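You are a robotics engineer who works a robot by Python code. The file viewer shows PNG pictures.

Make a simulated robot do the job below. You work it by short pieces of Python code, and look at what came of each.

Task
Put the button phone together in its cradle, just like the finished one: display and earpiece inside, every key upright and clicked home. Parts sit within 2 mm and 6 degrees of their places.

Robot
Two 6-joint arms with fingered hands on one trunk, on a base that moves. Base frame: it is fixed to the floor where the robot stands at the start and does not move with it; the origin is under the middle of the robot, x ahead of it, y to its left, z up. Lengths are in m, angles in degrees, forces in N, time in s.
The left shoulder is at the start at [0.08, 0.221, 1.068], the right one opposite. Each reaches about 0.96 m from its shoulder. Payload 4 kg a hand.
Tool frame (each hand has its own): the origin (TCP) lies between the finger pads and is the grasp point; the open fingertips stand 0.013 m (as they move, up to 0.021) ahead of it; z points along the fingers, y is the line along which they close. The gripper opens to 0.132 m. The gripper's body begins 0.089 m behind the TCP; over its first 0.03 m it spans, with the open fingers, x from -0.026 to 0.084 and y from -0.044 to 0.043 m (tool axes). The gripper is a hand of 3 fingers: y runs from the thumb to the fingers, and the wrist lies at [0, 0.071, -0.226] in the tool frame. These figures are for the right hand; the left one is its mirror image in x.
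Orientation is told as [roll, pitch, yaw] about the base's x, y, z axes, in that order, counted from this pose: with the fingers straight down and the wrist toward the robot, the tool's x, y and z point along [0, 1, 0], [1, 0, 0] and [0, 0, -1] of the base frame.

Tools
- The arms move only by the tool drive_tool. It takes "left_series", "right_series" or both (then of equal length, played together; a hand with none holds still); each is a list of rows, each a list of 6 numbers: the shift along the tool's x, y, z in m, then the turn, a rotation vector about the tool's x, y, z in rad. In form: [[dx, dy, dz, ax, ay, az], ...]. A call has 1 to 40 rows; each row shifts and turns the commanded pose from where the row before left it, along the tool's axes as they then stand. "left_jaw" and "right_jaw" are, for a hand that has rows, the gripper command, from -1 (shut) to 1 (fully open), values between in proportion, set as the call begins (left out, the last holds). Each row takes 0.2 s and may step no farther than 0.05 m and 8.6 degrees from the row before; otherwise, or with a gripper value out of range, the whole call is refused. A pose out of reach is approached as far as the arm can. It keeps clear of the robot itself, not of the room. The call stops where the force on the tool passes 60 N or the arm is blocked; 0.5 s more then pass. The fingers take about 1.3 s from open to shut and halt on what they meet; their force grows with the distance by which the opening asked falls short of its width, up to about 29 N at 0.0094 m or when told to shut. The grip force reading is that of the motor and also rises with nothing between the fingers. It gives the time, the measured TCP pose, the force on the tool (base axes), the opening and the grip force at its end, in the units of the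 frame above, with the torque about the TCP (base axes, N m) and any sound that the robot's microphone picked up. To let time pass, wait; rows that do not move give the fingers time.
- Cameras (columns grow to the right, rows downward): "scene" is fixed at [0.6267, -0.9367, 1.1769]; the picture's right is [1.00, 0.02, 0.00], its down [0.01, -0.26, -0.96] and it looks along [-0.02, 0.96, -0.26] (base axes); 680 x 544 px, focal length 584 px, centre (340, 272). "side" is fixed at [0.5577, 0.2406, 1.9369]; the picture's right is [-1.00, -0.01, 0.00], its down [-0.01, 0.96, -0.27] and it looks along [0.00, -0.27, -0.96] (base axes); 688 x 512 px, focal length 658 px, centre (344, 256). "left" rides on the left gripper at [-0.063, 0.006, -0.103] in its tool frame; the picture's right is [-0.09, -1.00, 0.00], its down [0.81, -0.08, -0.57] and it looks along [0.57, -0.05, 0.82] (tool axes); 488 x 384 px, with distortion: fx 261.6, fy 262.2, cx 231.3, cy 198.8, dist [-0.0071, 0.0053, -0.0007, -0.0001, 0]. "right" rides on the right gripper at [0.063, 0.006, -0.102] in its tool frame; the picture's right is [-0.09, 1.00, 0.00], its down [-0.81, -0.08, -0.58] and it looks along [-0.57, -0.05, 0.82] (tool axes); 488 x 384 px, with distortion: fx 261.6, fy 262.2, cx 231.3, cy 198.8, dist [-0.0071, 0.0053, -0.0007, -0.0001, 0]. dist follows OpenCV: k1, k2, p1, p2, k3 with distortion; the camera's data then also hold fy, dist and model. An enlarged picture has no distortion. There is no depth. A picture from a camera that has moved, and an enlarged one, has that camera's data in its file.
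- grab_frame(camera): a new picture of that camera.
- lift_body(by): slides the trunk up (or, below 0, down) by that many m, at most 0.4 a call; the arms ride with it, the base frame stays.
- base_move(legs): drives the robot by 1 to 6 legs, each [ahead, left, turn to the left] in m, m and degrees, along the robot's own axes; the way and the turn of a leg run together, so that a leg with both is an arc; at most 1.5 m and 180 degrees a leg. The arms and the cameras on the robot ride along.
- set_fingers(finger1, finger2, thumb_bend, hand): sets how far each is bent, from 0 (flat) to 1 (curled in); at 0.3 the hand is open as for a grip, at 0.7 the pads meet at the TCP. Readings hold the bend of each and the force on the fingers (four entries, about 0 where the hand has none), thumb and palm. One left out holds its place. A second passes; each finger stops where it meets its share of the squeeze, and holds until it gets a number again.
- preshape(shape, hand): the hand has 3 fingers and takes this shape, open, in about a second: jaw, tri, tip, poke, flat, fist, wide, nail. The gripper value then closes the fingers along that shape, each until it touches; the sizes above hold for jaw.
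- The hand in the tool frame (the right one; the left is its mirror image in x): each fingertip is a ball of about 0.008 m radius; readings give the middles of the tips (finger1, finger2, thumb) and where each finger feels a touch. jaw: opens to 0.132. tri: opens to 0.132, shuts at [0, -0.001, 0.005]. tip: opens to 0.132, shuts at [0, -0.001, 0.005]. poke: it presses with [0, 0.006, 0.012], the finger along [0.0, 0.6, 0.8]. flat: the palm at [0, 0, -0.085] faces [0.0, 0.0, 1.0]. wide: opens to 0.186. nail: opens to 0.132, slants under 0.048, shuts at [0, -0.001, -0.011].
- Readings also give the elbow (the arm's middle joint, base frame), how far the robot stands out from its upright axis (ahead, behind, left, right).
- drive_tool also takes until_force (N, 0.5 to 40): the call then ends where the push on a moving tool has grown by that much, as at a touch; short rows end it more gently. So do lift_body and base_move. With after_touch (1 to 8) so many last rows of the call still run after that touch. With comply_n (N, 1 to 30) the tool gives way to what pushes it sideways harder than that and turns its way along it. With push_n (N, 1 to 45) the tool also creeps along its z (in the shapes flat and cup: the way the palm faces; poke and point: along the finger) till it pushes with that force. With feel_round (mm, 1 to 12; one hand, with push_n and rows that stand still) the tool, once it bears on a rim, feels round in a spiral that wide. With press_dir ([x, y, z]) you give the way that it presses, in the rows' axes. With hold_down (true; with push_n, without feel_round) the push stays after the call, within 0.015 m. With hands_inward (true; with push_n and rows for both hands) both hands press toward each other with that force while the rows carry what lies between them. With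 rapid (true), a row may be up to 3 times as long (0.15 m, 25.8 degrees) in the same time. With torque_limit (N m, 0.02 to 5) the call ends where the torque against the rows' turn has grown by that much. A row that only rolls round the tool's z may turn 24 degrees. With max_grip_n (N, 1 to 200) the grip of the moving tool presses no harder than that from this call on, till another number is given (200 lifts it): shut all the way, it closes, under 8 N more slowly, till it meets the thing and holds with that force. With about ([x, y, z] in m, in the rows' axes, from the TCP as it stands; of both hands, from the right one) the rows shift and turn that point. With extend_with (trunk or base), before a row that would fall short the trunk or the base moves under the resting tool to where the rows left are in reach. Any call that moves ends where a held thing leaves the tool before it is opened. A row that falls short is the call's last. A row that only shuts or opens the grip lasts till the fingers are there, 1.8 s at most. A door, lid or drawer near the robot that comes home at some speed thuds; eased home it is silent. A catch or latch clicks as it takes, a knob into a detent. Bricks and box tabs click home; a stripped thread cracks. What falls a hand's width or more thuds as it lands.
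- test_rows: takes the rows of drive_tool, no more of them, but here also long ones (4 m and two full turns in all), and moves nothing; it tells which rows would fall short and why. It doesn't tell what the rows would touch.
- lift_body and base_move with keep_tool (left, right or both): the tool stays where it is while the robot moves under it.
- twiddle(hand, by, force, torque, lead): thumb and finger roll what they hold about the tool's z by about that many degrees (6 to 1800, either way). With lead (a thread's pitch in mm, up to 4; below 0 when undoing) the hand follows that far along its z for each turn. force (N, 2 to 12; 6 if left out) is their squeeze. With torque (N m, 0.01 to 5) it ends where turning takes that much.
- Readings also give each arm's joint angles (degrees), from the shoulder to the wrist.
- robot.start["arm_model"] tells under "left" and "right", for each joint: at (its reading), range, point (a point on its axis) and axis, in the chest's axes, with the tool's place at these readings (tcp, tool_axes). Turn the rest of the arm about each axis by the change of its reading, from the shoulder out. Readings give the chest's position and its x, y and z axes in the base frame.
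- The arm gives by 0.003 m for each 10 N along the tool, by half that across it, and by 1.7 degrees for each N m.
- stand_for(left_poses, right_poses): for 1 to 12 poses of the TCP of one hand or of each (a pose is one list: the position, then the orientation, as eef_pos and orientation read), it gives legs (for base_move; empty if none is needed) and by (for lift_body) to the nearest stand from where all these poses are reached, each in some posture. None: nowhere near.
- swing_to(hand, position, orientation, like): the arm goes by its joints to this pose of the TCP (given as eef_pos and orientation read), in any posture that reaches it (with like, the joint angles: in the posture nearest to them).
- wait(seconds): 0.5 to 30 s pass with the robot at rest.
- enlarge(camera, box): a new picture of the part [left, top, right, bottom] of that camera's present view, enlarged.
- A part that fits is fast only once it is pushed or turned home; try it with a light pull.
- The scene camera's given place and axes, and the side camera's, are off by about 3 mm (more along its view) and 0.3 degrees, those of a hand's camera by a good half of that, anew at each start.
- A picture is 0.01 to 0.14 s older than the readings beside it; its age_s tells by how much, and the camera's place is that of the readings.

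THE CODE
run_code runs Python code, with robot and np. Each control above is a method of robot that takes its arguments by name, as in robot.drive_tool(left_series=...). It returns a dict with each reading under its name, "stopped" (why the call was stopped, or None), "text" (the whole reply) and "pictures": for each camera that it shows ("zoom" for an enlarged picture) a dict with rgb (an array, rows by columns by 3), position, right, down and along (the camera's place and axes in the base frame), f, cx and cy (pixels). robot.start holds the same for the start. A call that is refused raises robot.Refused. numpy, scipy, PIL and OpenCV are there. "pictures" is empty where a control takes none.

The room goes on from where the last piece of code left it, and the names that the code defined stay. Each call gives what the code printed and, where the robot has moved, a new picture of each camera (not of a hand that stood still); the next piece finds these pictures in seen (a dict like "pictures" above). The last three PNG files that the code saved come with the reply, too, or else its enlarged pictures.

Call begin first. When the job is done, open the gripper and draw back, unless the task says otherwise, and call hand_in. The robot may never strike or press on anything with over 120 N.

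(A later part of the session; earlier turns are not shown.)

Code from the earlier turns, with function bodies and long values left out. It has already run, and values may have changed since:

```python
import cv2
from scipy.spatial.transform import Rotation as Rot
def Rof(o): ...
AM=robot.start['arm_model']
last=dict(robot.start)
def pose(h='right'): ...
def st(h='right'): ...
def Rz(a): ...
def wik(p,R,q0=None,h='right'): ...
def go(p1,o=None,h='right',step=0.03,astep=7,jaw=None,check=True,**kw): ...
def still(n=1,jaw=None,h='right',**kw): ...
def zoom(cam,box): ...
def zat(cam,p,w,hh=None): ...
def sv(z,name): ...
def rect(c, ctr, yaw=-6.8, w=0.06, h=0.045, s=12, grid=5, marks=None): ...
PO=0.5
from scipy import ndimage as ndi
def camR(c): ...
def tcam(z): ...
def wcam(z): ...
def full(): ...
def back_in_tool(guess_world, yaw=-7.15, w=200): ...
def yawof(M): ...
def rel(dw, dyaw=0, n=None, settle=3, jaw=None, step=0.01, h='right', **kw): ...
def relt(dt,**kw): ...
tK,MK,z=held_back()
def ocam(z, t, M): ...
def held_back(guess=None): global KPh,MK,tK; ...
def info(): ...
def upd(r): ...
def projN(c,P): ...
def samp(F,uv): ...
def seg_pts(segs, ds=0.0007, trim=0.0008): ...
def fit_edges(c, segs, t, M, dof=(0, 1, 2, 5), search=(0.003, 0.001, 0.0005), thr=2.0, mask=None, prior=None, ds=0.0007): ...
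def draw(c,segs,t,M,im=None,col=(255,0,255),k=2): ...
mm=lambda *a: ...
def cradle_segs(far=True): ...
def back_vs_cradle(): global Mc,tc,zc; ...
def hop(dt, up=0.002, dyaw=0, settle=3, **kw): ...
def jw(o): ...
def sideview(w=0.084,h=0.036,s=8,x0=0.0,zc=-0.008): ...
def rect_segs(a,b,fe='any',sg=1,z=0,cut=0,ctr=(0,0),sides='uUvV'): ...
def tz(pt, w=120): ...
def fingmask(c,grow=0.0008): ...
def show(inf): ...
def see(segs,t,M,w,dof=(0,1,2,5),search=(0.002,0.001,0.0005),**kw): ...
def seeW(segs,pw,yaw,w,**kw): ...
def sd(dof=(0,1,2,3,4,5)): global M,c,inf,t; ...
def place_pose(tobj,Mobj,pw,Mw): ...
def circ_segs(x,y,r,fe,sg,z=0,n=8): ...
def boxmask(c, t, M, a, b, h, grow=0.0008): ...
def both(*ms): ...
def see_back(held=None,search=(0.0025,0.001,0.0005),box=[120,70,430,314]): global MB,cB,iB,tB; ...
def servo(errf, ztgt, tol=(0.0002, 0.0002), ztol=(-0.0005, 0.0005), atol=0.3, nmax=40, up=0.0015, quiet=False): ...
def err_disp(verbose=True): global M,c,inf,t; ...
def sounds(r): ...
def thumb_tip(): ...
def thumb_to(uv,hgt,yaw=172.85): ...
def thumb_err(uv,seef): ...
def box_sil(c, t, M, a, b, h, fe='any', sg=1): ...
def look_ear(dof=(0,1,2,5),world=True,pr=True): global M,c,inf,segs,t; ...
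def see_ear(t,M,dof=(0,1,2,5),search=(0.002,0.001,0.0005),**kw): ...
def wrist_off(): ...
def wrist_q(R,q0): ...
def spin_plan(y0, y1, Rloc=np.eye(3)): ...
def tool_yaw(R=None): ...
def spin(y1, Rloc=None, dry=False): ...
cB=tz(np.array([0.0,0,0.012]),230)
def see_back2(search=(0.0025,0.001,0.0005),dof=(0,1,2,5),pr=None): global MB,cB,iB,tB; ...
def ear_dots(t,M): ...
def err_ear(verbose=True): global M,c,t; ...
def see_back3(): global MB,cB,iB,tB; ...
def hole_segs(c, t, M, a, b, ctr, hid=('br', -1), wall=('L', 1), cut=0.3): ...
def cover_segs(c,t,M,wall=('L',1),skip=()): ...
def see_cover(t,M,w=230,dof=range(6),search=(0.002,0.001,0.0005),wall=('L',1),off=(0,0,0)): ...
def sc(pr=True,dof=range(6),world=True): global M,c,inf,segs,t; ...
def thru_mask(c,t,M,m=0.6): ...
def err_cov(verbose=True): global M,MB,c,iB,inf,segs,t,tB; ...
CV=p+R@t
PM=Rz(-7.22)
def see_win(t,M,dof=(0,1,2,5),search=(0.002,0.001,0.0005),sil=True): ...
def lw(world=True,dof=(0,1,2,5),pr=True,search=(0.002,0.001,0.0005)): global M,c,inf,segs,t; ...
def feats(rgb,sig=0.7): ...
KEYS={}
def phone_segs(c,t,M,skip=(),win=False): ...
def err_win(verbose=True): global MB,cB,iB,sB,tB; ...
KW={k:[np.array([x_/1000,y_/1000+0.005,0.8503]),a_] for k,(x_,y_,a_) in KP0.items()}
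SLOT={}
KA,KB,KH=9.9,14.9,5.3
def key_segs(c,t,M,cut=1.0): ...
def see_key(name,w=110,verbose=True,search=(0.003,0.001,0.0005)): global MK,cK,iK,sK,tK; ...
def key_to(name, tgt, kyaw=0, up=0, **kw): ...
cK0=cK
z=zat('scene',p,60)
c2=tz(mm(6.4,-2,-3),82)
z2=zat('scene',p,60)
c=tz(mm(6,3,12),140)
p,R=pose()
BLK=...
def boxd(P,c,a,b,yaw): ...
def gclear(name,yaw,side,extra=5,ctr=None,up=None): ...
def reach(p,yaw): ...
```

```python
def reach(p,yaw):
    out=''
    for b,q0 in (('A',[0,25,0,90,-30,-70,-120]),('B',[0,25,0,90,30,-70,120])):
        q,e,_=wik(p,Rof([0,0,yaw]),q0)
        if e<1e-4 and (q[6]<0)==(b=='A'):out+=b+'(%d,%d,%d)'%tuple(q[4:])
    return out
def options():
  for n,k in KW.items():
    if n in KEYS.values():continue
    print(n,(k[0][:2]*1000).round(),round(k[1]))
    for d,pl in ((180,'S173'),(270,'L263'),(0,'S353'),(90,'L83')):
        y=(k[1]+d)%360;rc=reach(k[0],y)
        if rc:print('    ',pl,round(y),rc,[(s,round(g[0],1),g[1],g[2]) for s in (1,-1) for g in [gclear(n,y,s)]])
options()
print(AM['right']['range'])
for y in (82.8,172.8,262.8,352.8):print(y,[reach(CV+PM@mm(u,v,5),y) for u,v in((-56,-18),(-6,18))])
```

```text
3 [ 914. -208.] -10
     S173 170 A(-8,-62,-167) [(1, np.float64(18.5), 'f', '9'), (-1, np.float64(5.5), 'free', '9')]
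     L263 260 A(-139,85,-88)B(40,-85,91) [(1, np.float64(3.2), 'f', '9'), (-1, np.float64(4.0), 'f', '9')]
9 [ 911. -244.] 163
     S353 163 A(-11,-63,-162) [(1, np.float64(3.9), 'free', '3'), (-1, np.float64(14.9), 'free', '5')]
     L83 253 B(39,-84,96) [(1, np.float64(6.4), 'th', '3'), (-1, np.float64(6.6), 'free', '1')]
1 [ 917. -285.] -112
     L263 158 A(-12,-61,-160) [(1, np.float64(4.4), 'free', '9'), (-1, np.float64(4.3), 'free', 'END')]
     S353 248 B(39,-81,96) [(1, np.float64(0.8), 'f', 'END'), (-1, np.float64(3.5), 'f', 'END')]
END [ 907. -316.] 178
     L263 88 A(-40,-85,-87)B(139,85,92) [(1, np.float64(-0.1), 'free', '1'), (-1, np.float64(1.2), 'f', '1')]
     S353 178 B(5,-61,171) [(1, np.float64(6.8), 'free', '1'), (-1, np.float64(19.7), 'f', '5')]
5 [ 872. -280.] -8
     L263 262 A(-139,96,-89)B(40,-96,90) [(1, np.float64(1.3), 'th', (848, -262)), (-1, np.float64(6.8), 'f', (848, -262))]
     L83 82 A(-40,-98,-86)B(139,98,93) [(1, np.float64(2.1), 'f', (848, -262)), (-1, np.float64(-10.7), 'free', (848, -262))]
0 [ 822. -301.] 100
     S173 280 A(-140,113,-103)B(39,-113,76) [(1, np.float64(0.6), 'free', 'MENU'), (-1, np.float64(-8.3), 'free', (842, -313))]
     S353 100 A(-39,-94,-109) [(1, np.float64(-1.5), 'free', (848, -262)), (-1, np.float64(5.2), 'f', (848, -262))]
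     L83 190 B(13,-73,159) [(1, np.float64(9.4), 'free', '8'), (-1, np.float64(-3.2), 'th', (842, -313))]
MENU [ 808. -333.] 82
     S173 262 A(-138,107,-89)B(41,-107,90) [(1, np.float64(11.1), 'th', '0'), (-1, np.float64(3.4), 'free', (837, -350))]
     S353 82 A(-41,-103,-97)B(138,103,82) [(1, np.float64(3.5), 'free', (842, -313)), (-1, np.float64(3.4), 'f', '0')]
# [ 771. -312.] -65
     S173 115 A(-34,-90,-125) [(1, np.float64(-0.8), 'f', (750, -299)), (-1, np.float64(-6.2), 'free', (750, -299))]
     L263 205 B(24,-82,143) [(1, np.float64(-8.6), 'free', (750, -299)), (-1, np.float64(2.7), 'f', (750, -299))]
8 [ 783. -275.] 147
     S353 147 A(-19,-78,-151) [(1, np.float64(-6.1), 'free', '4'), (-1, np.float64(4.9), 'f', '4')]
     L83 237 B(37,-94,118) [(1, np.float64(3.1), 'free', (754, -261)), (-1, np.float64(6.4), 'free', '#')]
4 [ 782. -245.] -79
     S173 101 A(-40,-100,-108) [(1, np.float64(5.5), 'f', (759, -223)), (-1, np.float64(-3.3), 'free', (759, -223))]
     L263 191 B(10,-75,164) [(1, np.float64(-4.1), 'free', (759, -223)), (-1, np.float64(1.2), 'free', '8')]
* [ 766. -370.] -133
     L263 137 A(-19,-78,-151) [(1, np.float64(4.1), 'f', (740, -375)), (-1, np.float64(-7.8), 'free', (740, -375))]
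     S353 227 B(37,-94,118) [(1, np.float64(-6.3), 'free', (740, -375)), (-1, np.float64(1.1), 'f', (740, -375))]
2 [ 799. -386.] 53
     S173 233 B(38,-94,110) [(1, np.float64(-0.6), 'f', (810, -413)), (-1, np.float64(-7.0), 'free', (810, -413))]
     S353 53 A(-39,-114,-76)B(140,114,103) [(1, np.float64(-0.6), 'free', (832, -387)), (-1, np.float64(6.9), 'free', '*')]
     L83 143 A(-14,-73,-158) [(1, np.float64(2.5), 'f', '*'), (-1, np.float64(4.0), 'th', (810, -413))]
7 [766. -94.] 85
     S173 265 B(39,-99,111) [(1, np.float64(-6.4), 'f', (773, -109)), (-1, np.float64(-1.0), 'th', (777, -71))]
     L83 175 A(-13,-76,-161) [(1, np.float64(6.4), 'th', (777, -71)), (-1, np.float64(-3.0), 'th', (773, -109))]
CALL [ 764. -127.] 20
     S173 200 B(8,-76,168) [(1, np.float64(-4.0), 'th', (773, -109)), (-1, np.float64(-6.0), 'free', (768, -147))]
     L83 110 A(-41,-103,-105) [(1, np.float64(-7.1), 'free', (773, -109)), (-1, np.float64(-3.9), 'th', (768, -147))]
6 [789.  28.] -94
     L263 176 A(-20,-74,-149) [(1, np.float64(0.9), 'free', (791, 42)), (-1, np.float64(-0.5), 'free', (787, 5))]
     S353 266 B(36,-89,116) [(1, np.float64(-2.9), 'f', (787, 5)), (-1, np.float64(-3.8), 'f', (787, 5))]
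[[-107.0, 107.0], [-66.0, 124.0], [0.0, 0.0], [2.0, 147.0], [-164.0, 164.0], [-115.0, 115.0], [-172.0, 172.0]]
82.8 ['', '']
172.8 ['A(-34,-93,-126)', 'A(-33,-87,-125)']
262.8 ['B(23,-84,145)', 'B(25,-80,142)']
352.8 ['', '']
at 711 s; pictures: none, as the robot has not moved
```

```python
KFE={'MENU':'br','END':'rg','CALL':'gr'};KR=0.45
def key_sil(c,t,M,fe='any',cut=1.0,sides='uUvV',bot=True,a=None,b=None):
    # silhouette lines of the rounded key
    o=M.T@(c['position']-t)*1000;S_=[];a=a or KA;b=b or KB
    for sd_,ax,sg in (('u',0,-1),('U',0,1),('v',1,-1),('V',1,1)):
        if sd_ not in sides:continue
        hw=(a,b)[ax]/2;th=np.arctan2(sg*o[ax]-hw,o[2]);vis=th>0
        if vis and not bot:continue
        r=KR*(1.6 if vis else 1);d=hw-r+r*np.cos(th);z=(-KH+r if vis else -r)-r*np.sin(th)
        S_+=rect_segs(2*d if ax==0 else a,2*d if ax==1 else b,fe,1,z=z,sides=sd_,cut=cut)
    return S_
def see_key(name,w=100,verbose=True,search=(0.003,0.001),z=False):
    global cK,tK,MK,iK,sK,zK
    p,R=pose();k=KW[name];tK,MK=R.T@(k[0]-p),R.T@Rz(k[1])
    cK=tz(tK,w);mk=fingmask(cK,0.0005)
    tK,MK,iK=fit_edges(cK,key_sil(cK,tK,MK,KFE.get(name,'br')),tK,MK,dof=(0,1,5),search=search,mask=mk,thr=2,ds=0.0004)
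    sK=key_sil(cK,tK,MK,'any')
    t2,M2,i2=fit_edges(cK,sK,tK,MK,dof=(0,1,2,5),search=(0.0005,0.0004),mask=mk,thr=3,ds=0.0003);zK=t2[2]
    if z:tK,MK,iK=t2,M2,i2
    if verbose:print(name,'tool',(tK*1000).round(2),'yaw',round(yawof(MK),2),'| free',(t2*1000).round(2),round(yawof(M2),2),show(i2))
    return tK,MK
def over(name,yaw,side=1,hgt=0.012):
    k=KW[name];R=Rof([0,0,yaw]);p0=pose()[0];p1=k[0]+[0,0,hgt]-R@mm(6.4*side,-1.5,-3.5)
    if p0[2]<0.875:rel([0,0,0.88-p0[2]],settle=0)
    go(np.r_[p1[:2],max(0.88,p1[2])],R);go(p1,R,step=0.01);still(2)
over('3',260);st()
see_key('3');sv(draw(cK,sK,tK,MK),'a.png')
```

```text
t=716.3 right pos [0.9078, -0.2103, 0.859] ori [0.0, 0.2, -100.0] F [-0.7, 0.1, 0.4] open 0.014 grip 0.0 q [-1.2, 51.3, 0.0, 41.1, 40.0, -89.1, 94.5] stopped None
3 tool [ 7.86 -1.72  8.71] yaw 1.55 | free [ 7.91 -1.72  8.59] 1.68 {'n': 116, 'N': 116, 'med': 0.05, 'inl': 116, 'per': {0: (0.0, 37), 1: (0.0, 37), 2: (-0.0, 21), 3: (-0.0, 21)}}
at 716 s; pictures: scene, right, side, a.png
```

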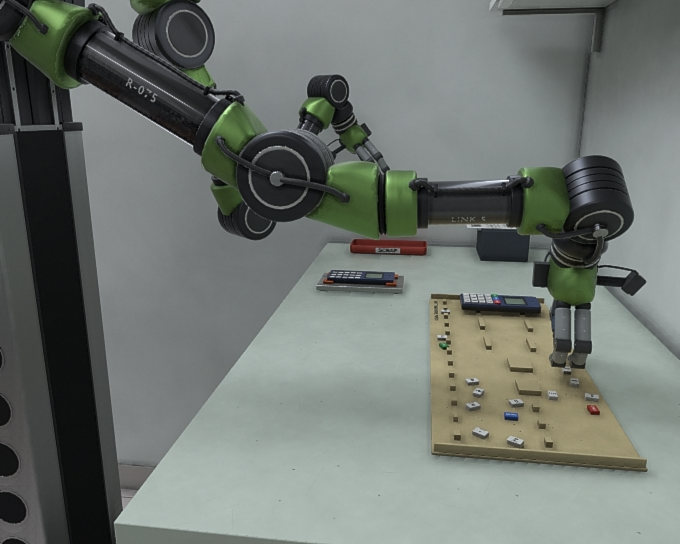

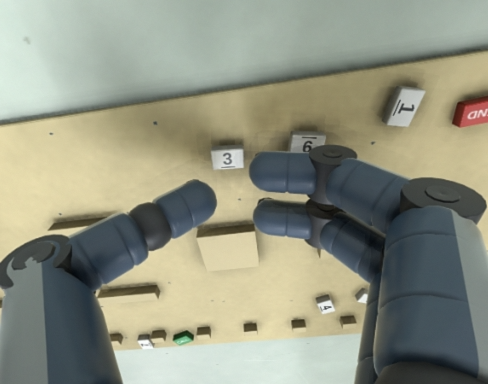

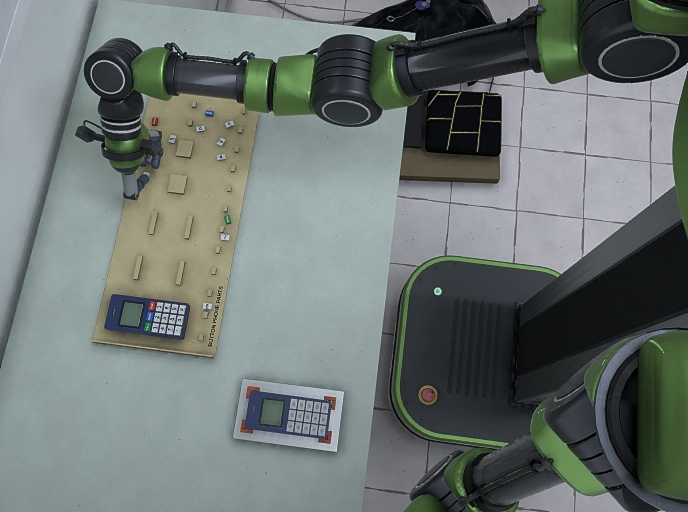

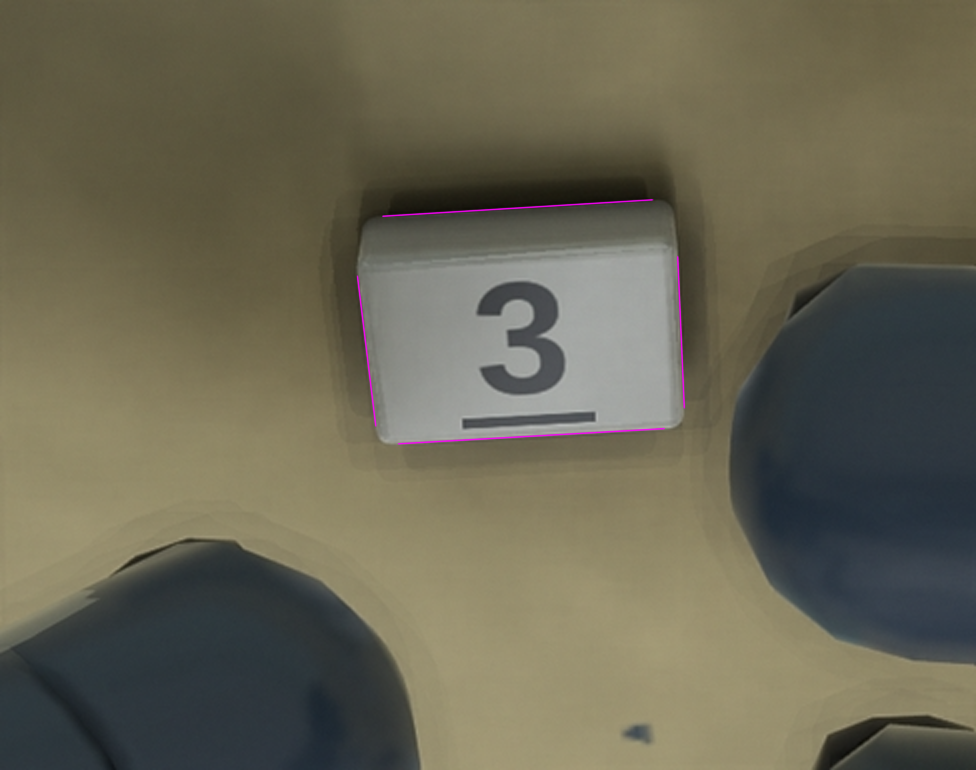

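```python
t,M=mm(6.8,-1.7,-3),MK.copy()
t,M,i_=fit_edges(cK0,key_sil(cK0,t,M,'br'),t,M,dof=(0,1,5),search=(0.002,0.001),thr=2,ds=0.0004)
t,M,i_=fit_edges(cK0,key_sil(cK0,t,M),t,M,dof=(0,1,2,5),search=(0.0005,0.0004),thr=3,ds=0.0003);print('miss',t*1000,show(i_))
see_key('3',z=True);key_to('3',mm(6.4,-1.5,0.5));see_key('3',z=True);st()
key_to('3',mm(6.4,-1.5,-4.5));st();info();see_key('3',z=True);sv(draw(cK,sK,tK,MK),'a.png')
```

```text
miss [ 7.2868 -1.8769 -3.1968] {'n': 116, 'N': 116, 'med': 0.09, 'inl': 116, 'per': {0: (-0.01, 37), 1: (-0.01, 37), 2: (0.01, 21), 3: (0.01, 21)}}
3 tool [ 7.91 -1.72  8.59] yaw 1.68 | free [ 7.91 -1.72  8.59] 1.68 {'n': 116, 'N': 116, 'med': 0.04, 'inl': 116, 'per': {0: (0.0, 37), 1: (0.0, 37), 2: (-0.0, 21), 3: (-0.0, 21)}}
3 tool [ 7.28 -1.02  1.93] yaw -0.24 | free [ 7.28 -1.02  1.93] -0.24 {'n': 116, 'N': 116, 'med': 0.04, 'inl': 116, 'per': {0: (-0.0, 37), 1: (-0.0, 37), 2: (0.0, 21), 3: (0.0, 21)}}
t=717.4 right pos [0.9095, -0.2095, 0.8523] ori [-0.2, 0.0, -101.9] F [-0.4, -0.2, 0.3] open 0.014 grip 0.0 q [-1.4, 51.1, 0.0, 40.3, 39.8, -87.2, 95.6] stopped None
t=718.5 right pos [0.9098, -0.2114, 0.8462] ori [0.3, 0.0, -101.4] F [-0.2, -0.8, -0.8] open 0.014 grip 0.1 q [-1.2, 51.5, 0.0, 38.7, 39.9, -86.3, 94.0] stopped None
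  tips [[12.6, 15.7, -10.6], [-11.6, 14.9, -11.1], [-0.1, -16.8, -12.0]] touch [] F [0.25, 0.06, -0.38] ff [0.0, 0.0, 0.0, 0.0, 0.0, 0.1] open 0.014
3 tool [ 5.89 -2.46 -3.91] yaw 0.38 | free [ 5.89 -2.46 -3.91] 0.38 {'n': 116, 'N': 116, 'med': 0.06, 'inl': 111, 'per': {0: (-0.0, 37), 1: (0.0, 37), 2: (0.01, 21), 3: (0.0, 21)}}
at 719 s; pictures: scene, right, side, a.png
```

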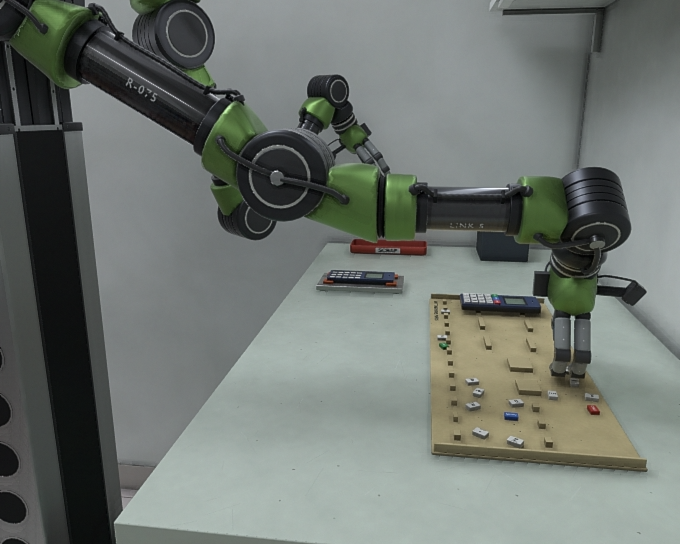

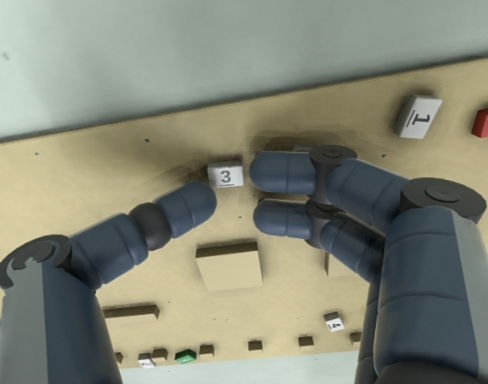

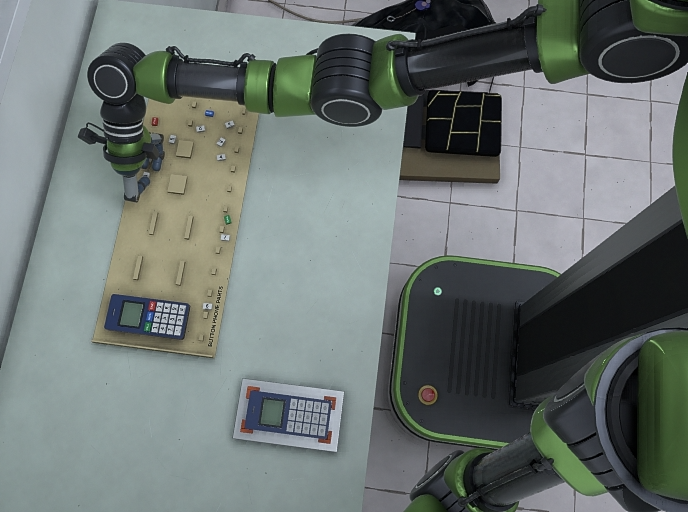

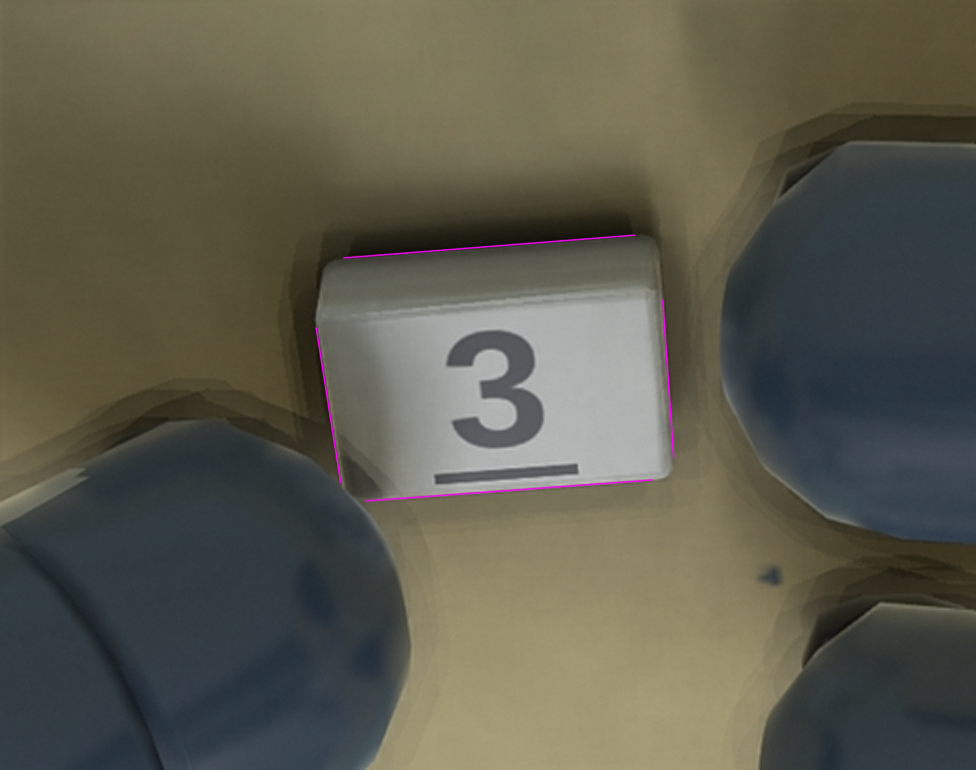

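```python
def key_align(name,tgt,kyaw=0,tol=(0.6,0.9,0.4),atol=1.0,nmax=14,verbose=False):
    for i in range(nmax):
        see_key(name,z=True,verbose=verbose)
        d=tK-tgt;da=(yawof(MK)-kyaw+180)%360-180
        p,R=pose();KW[name]=[np.r_[(p+R@tK)[:2],KW[name][0][2]],yawof(R@MK)]
        if iK['inl']<0.6*iK['N']:print('poor fit',show(iK));return False
        if (np.abs(d)*1000<tol).all() and abs(da)<atol:
            print(name,'aligned',i,(tK*1000).round(2),round(yawof(MK),2),'inl',iK['inl'],iK['N'],'touch',last.get('right_touch'),'F',last.get('right_mean force'));return True
        g=1 if np.abs(d).max()>0.002 else 0.6
        r=hop(d*g,up=0.0015,dyaw=-da*(1 if abs(da)>1.5 else 0.6),settle=3)
        if r['stopped']:print('STOPPED',r['stopped']);return False
    print('not aligned',(tK*1000).round(2),da);return False
if key_align('3',mm(6.4,-1.5,-4.8)):
    cK1=cK
    r=still(6,jaw=jw(0.003),max_grip_n=4);st();info()
    c=tz(mm(6.4,-2,-3),82);p,R=pose()
    r=rel([0,0,0.003],step=0.001,settle=2);st();info()
    c2=tz(mm(6.4,-2,-3),82);z2=zat('scene',p,60)
    sv(np.hstack([c['rgb'],c2['rgb']]),'a.png');sv(z2,'b.png')
```

```text
3 aligned 2 [ 6.12 -1.12 -5.07] -0.14 inl 114 116 touch None F [0.19, 0.01, -0.13]
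t=723.3 right pos [0.9092, -0.21, 0.8445] ori [0.2, 0.0, -101.9] F [-0.6, 0.7, 0.3] open 0.0051 grip 4.0 q [-1.4, 51.3, 0.0, 38.8, 39.8, -85.9, 94.5] stopped None
  tips [[11.8, 10.3, -11.1], [-12.2, 7.6, -12.0], [0.1, -11.6, -11.9]] touch [[6.9, 5.3, -4.2], None, [5.2, -8.4, -3.1]] F [-0.08, -0.17, 0.18] ff [2.5, 0.1, 0.0, 0.0, 2.4, 0.1] open 0.0051
t=724.4 right pos [0.9082, -0.2089, 0.8473] ori [0.2, 0.0, -101.9] F [-0.2, 0.5, 0.1] open 0.005 grip 4.6 q [-1.4, 51.0, 0.0, 39.9, 39.8, -86.5, 95.0] stopped None
  tips [[11.8, 10.3, -11.1], [-12.2, 7.6, -12.0], [0.1, -11.6, -11.9]] touch [[7.4, 5.9, -3.9], None, [4.6, -8.9, -2.7]] F [0.03, -0.33, 0.17] ff [2.2, 0.0, 0.0, 0.0, 2.2, 0.1] open 0.005
at 724 s; pictures: scene, right, side, a.png, b.png
```

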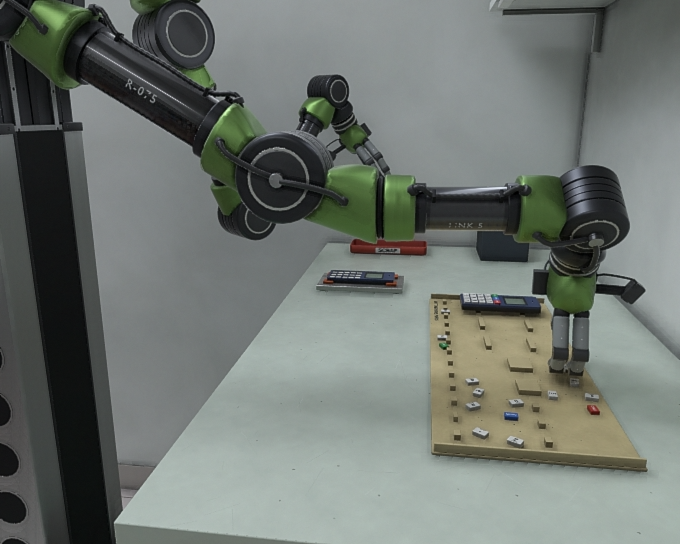

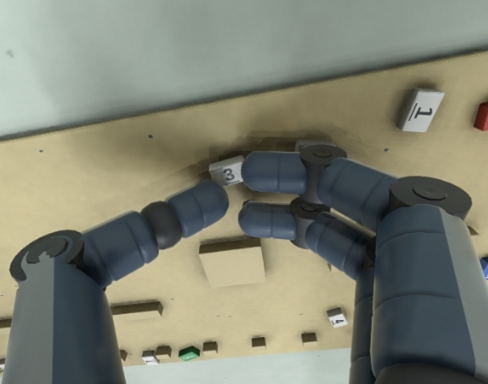

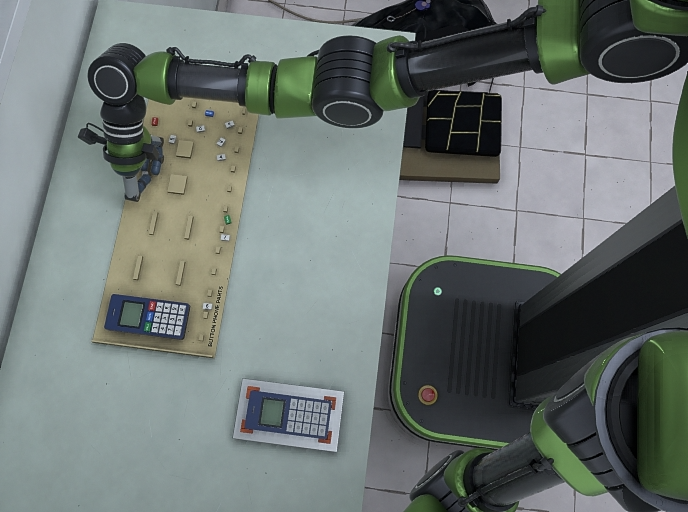

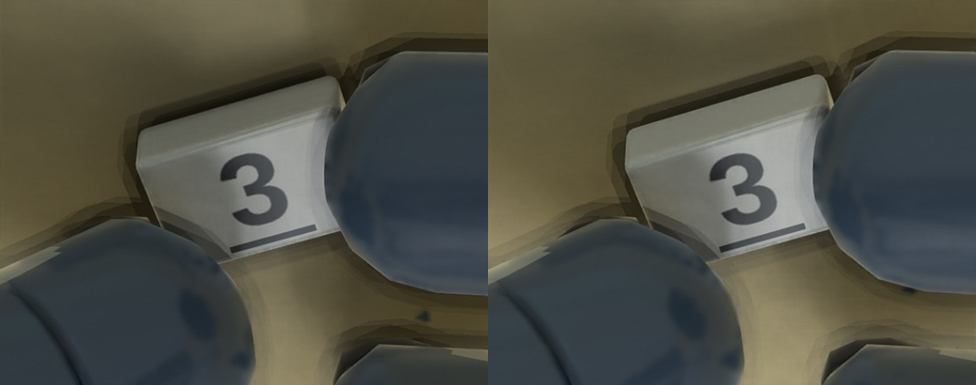

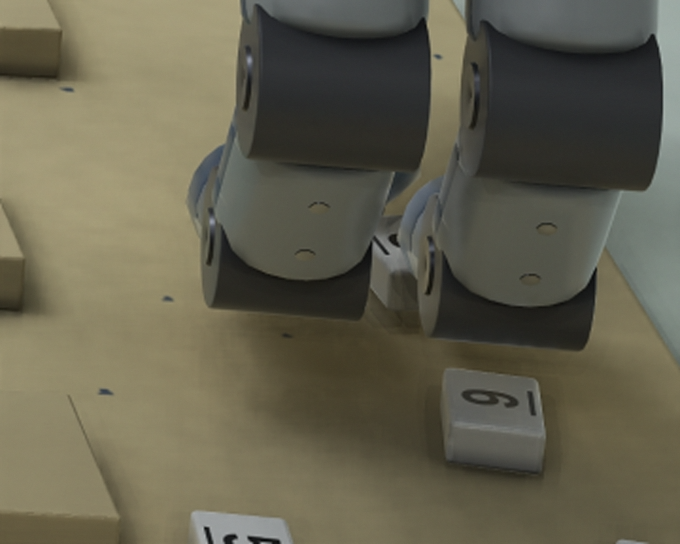

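```python
def uline(): return rect_segs(0.52,6.4,'L',-1,z=0.0,ctr=(-4.05,0),sides='uU',cut=0.3)
def in_hand(c,t,M,name,dof=(0,1,2,5),coarse=True,prior=(0,0,1.0,0.5,0.5,0)):
    mk=fingmask(c,0.0006)
    if coarse:
        best=None
        for da in (-12,-8,-4,0,4,8,12):
            M1=M@Rz(da);t1,M1,i1=fit_edges(c,key_sil(c,t,M1,KFE.get(name,'br')),t,M1,dof=(0,1,5),search=(0.0015,0.0007),mask=mk,thr=2,ds=0.0004)
            if best is None or i1['inl']>best[2]['inl']:best=(t1,M1,i1)
        t,M=best[:2]
    sg=key_sil(c,t,M,'any',cut=0.7)
    t,M,i1=fit_edges(c,sg,t,M,dof=dof,search=(0.0005,0.0003),mask=mk,thr=3,ds=0.0003,prior=np.array(prior)+0.01)
    return t,M,i1,sg
for cc in (c,c2):
    tH,MH,iH,sH=in_hand(cc,tK,MK,'3');print(tH*1000,yawof(MH),show(iH))
    t6,M6,i6,_=in_hand(cc,tH,MH,'3',dof=range(6),coarse=False,prior=(0,0,0.3,0.1,0.1,0));print('   6dof',t6*1000,np.degrees(Rot.from_matrix(MH.T@M6).as_rotvec()),i6['inl'])
sv(draw(c2,sH+uline(),tH,MH),'a.png')
rel([0,0,0.012],step=0.002,settle=0);rel([0,0,0.025],step=0.008);info()
c3=tz(mm(6.4,-2,-3),82);t,M,i_,_=in_hand(c3,tH,MH,'3',coarse=False);print(t*1000,yawof(M),show(i_));sv(draw(c3,sH+uline(),t,M),'b.png')
```

```text
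[ 7.4734 -1.0034 -5.0154] -12.313598029874855 {'n': 65, 'N': 124, 'med': 0.03, 'inl': 65, 'per': {0: (-0.0, 18), 1: (0.0, 39), 3: (-0.0, 8)}}
   6dof [ 7.47   -0.9904 -5.0187] [ 0.4811 -0.1634 -0.2271] 65
[ 7.4994 -0.9555 -4.926 ] -12.713629723123494 {'n': 65, 'N': 124, 'med': 0.04, 'inl': 65, 'per': {0: (-0.0, 18), 1: (0.0, 39), 3: (0.0, 8)}}
   6dof [ 7.502  -6.5105 -4.9117] [-57.3298  17.1193  15.9173] 52
  tips [[11.8, 10.3, -11.1], [-12.2, 7.6, -12.0], [0.1, -11.6, -11.9]] touch [[6.9, 6.3, -3.8], None, [5.6, -8.8, -1.6]] F [-0.36, 0.09, 0.4] ff [2.3, 0.0, 0.1, 0.1, 2.3, 0.0] open 0.0048
[ 6.9552 -1.0562 -3.8979] -12.72791478191145 {'n': 66, 'N': 124, 'med': 0.05, 'inl': 66, 'per': {0: (0.0, 18), 1: (-0.0, 39), 3: (0.0, 9)}}
at 728 s; pictures: scene, right, side, a.png, b.png
```

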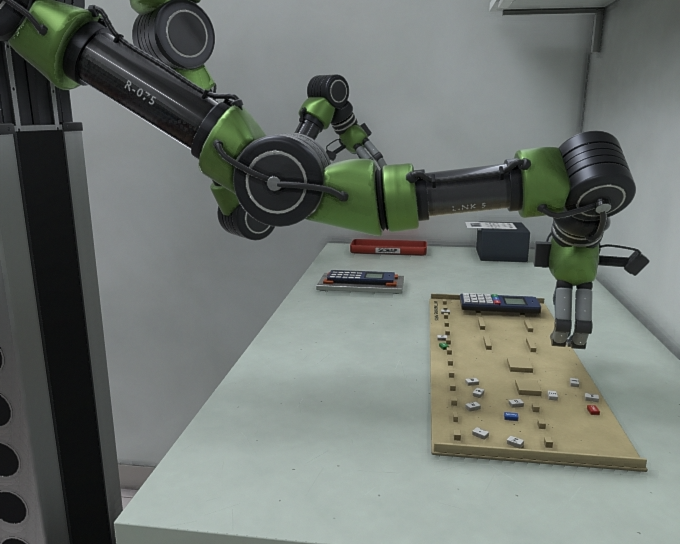

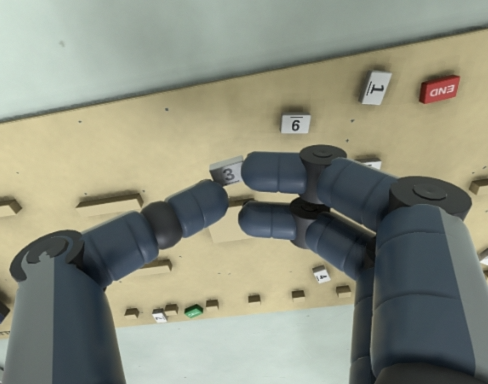

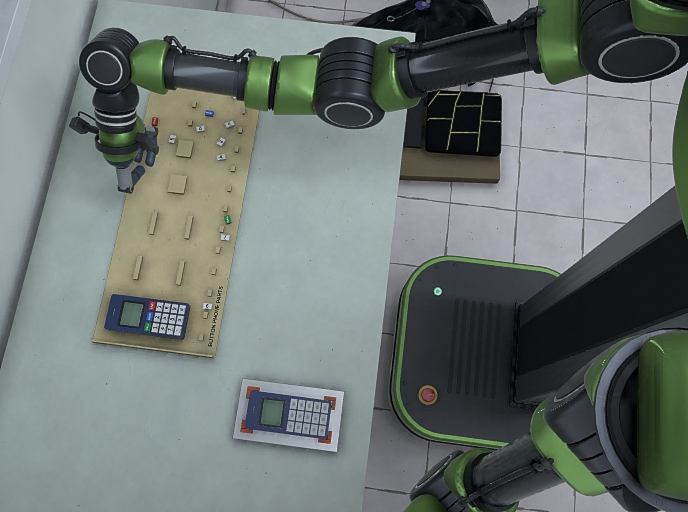

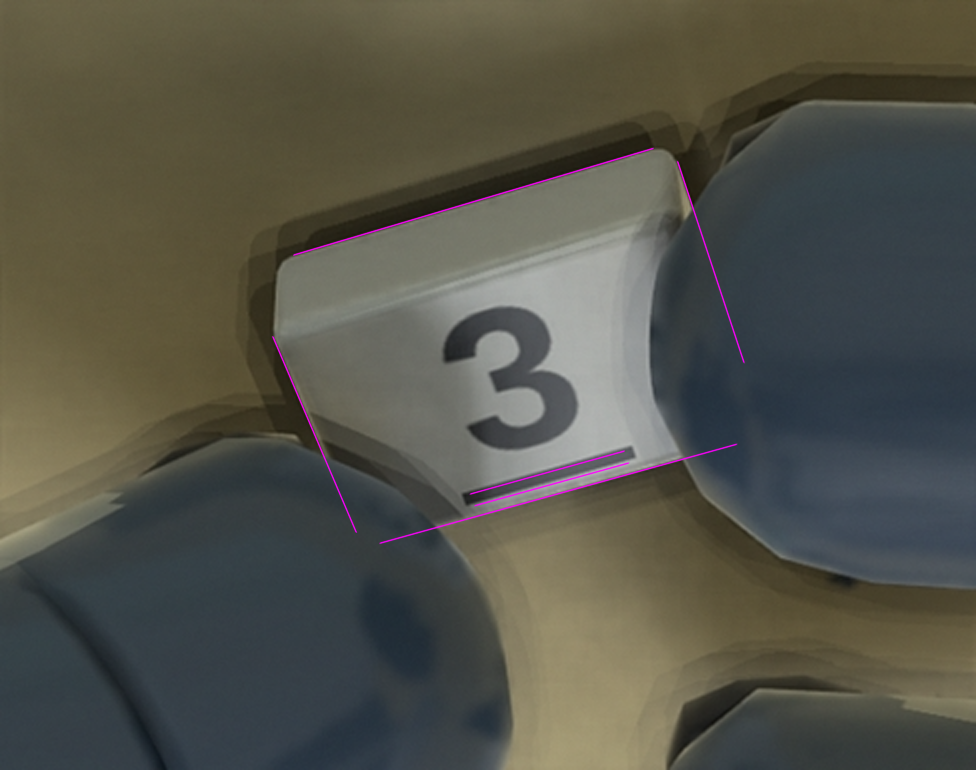

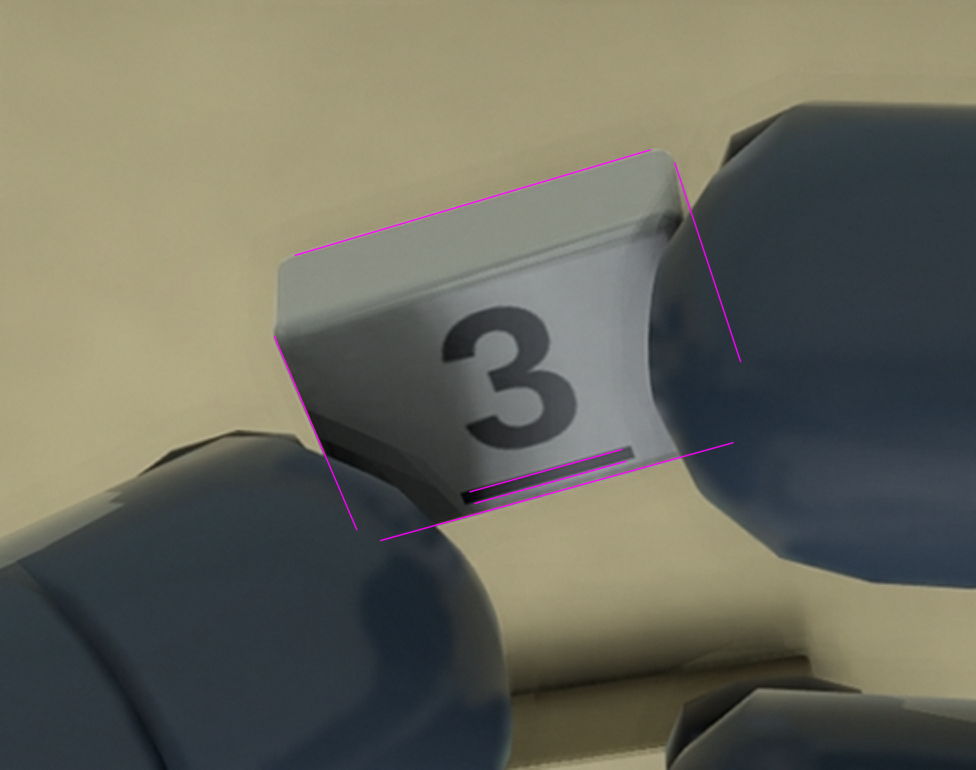

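```python
def slot_uv(name):
    i,j=SLOT[name];return mm(-31.25+12.6*i,17.6*j,0)
def to_slot(name,hgt=0.006):
    p1,R1=place_pose(tH,MH,CV+PM@slot_uv(name)+[0,0,KH/1000+hgt],PM)
    p0=pose()[0]
    if p0[2]<0.89:rel([0,0,0.893-p0[2]],settle=0)
    go(np.r_[p1[:2],0.897],R1,step=0.025);go(p1,R1,step=0.008);still(2)
HELD='3'
def err_key(verbose=True):
    global tB,MB,iB,cB,sB
    cB=tcam(zoom('right',[115,80,365,277]));p,R=pose();tB,MB=R.T@(CV-p),R.T@PM;sB=phone_segs(cB,tB,MB)
    tB,MB,iB=fit_edges(cB,sB,tB,MB,search=(0.003,0.001,0.0005),mask=both(fingmask(cB,0.0015),boxmask(cB,tH,MH,KA,KB,KH)),thr=4)
    e=MB.T@(tH-MH[:,2]*KH/1000-tB)-slot_uv(HELD);ang=np.degrees(Rot.from_matrix(MB.T@MH).as_rotvec())
    if verbose:print('err',(e*1000).round(2),ang.round(2),'fit',iB['inl'],iB['n'],last.get('right_mean force'))
    return e,ang
to_slot('3');st();info();err_key();sv(draw(cB,sB,tB,MB),'a.png')
```

```text
t=735.0 right pos [0.6205, 0.1945, 0.8704] ori [0.3, 0.1, -109.8] F [-0.2, -0.4, -0.3] open 0.0042 grip 3.4 q [-50.5, 21.0, 0.0, 95.5, 16.9, -79.7, 155.6] stopped None
  tips [[11.4, 11.2, -9.7], [-12.2, 7.6, -12.0], [0.1, -11.0, -12.2]] touch [[7.4, 7.1, -3.2], None, [5.3, -8.1, -2.3]] F [0.1, -0.19, 0.5] ff [2.6, 0.0, 0.0, 0.1, 2.7, 0.1] open 0.0042
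err [0.39 5.03 6.15] [ 0.08 -0.12  0.12] fit 392 394 [0.1, -0.19, 0.5]
at 735 s; pictures: scene, right, side, a.png
```

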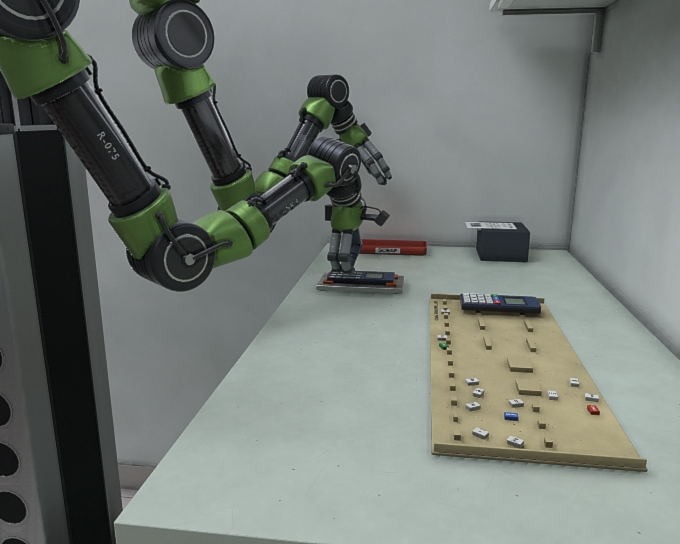

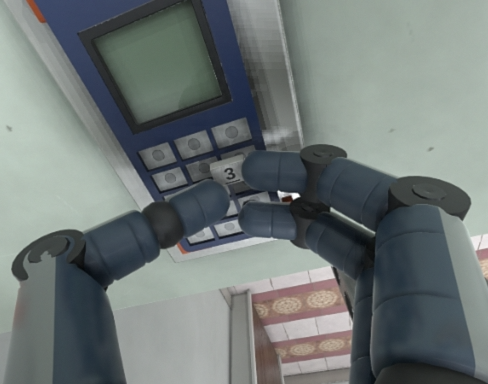

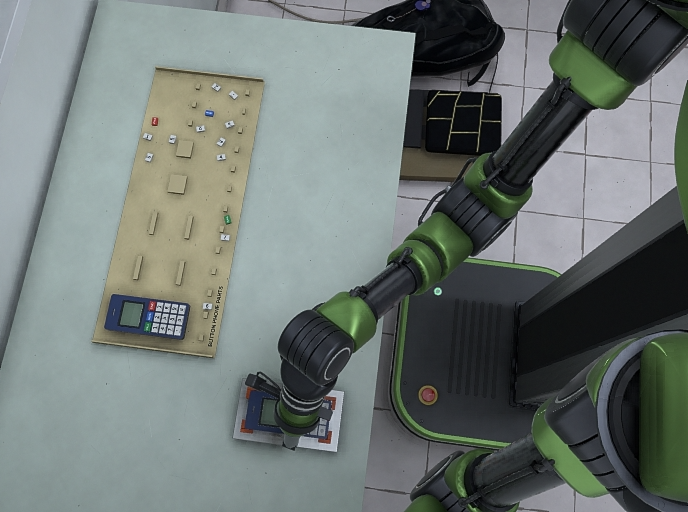

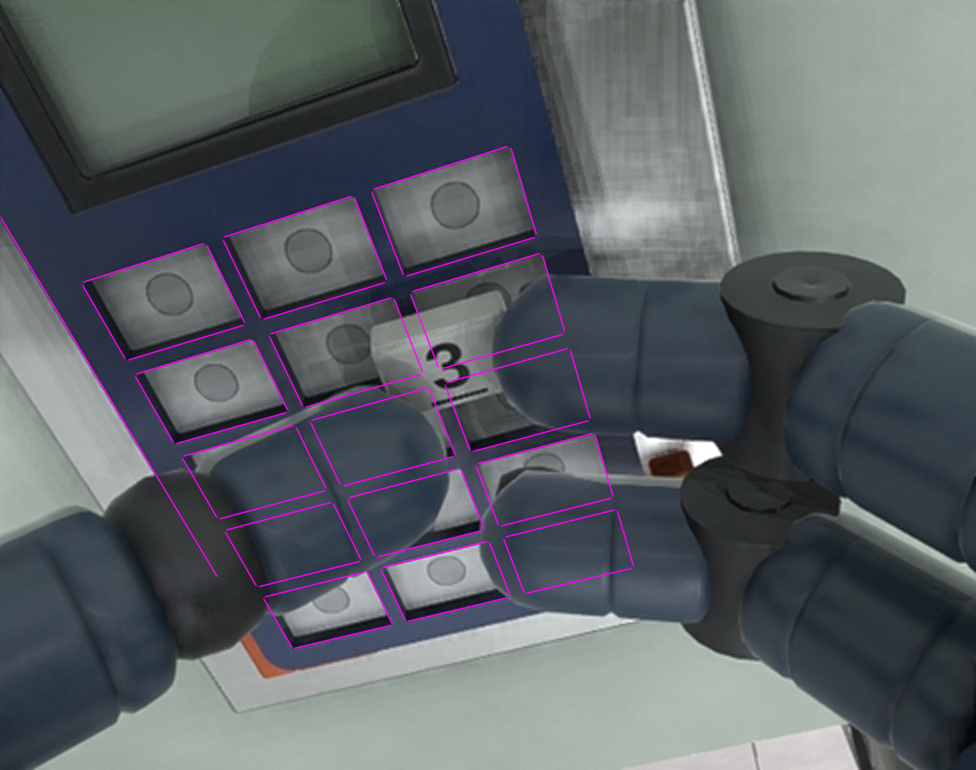

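```python
def top_patch(c,t,M,s=16,hw=(5.0,7.5)):
    uu,vv=np.meshgrid(np.arange(-hw[0],hw[0]+.001,1/s),np.arange(-hw[1],hw[1]+.001,1/s),indexing='ij')
    P=t+np.stack([uu,vv,0*uu],-1)@M.T/1000;uv=projN(c,P)
    im=cv2.remap(c['rgb'].astype('f4').mean(2),(uv[...,0]-PO).astype('f4'),(uv[...,1]-PO).astype('f4'),cv2.INTER_CUBIC)
    return np.log(np.clip(im,0,None)+8),P,uu,vv
def set_ref(c):
    global REF
    L,P,uu,vv=top_patch(c,tH,MH);m=fingmask(c,0.0008)(P.reshape(-1,3),None).reshape(L.shape)&(uu>-4.5)&(uu<4.1)&(np.abs(vv)<(6.3 if HELD in KFE else 3.8))
    REF=dict(L=L,m=m,t=tH.copy(),M=MH.copy(),c=c)
def hp(L): return ndi.gaussian_filter(L,1.5)-ndi.gaussian_filter(L,6)
def track(c=None,verbose=True):
    # in-plane slip of the held key against the reference picture
    global cH
    cH=c=tz(REF['t'],82) if c is None else c;T=hp(REF['L']);m=REF['m'];T=T[m]/T[m].std()
    def f(x):
        L=hp(top_patch(c,REF['t']+REF['M']@mm(x[0],x[1],0),REF['M']@Rz(x[2]*5))[0])[m];return L/L.std()-T
    best=min(((np.sum(f([a,b,0])**2),a,b) for a in(-.5,0,.5) for b in(-.5,0,.5)))
    x=np.array([best[1],best[2],0.])
    for it in range(8):
        r=f(x);J=np.stack([(f(x+d)-f(x-d))/0.08 for d in np.eye(3)*0.04],1);dx=np.linalg.lstsq(J,-r,rcond=None)[0];x+=dx
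        if np.abs(dx).max()<0.003:break
    q=1-np.mean(f(x)**2)/2
    if verbose:print('slip u,v,deg',(x*[1,1,5]).round(2),'ncc',round(q,2))
    return REF['t']+REF['M']@mm(x[0],x[1],0),REF['M']@Rz(x[2]*5),q
set_ref(c2);track(c3);tH,MH,q=track()
def upd_cv():
    global CV
    p,R=pose();CV=p+R@tB;print('CV',CV.round(4))
CVA=CV.copy();upd_cv()
ok=servo(err_key,0.002,tol=(0.0005,0.0005),ztol=(-0.0007,0.0007),atol=0.6,nmax=10);err_key();tH,MH,q=track()
im=draw(cH,phone_segs(cH,tB,MB),tB,MB);sv(draw(cH,key_sil(cH,tH,MH),tH,MH,im=im,col=(0,255,0)),'a.png')
```

```text
slip u,v,deg [ 0.02  0.04 -0.18] ncc 0.97
slip u,v,deg [ 0.3  -0.51 -0.58] ncc 0.93
CV [0.6476 0.203  0.8639]
not aligned [[0.79, -0.05, 1.96, 0.06], [-0.1, -0.61, 2.4, 0.06], [-0.41, -1.38, 2.16, 0.04], [-0.49, -0.7, 3.34, -0.43], [-0.35, -0.44, 2.72, 0.06], [-0.37, -0.72, 2.96, 0.05]]
err [-1.53  0.48 -4.4 ] [-0.1   0.02  0.06] fit 121 141 [-0.17, 0.03, -0.2]
slip u,v,deg [ 0.27 -0.31 -1.4 ] ncc 0.91
at 750 s; pictures: scene, right, side, a.png
```

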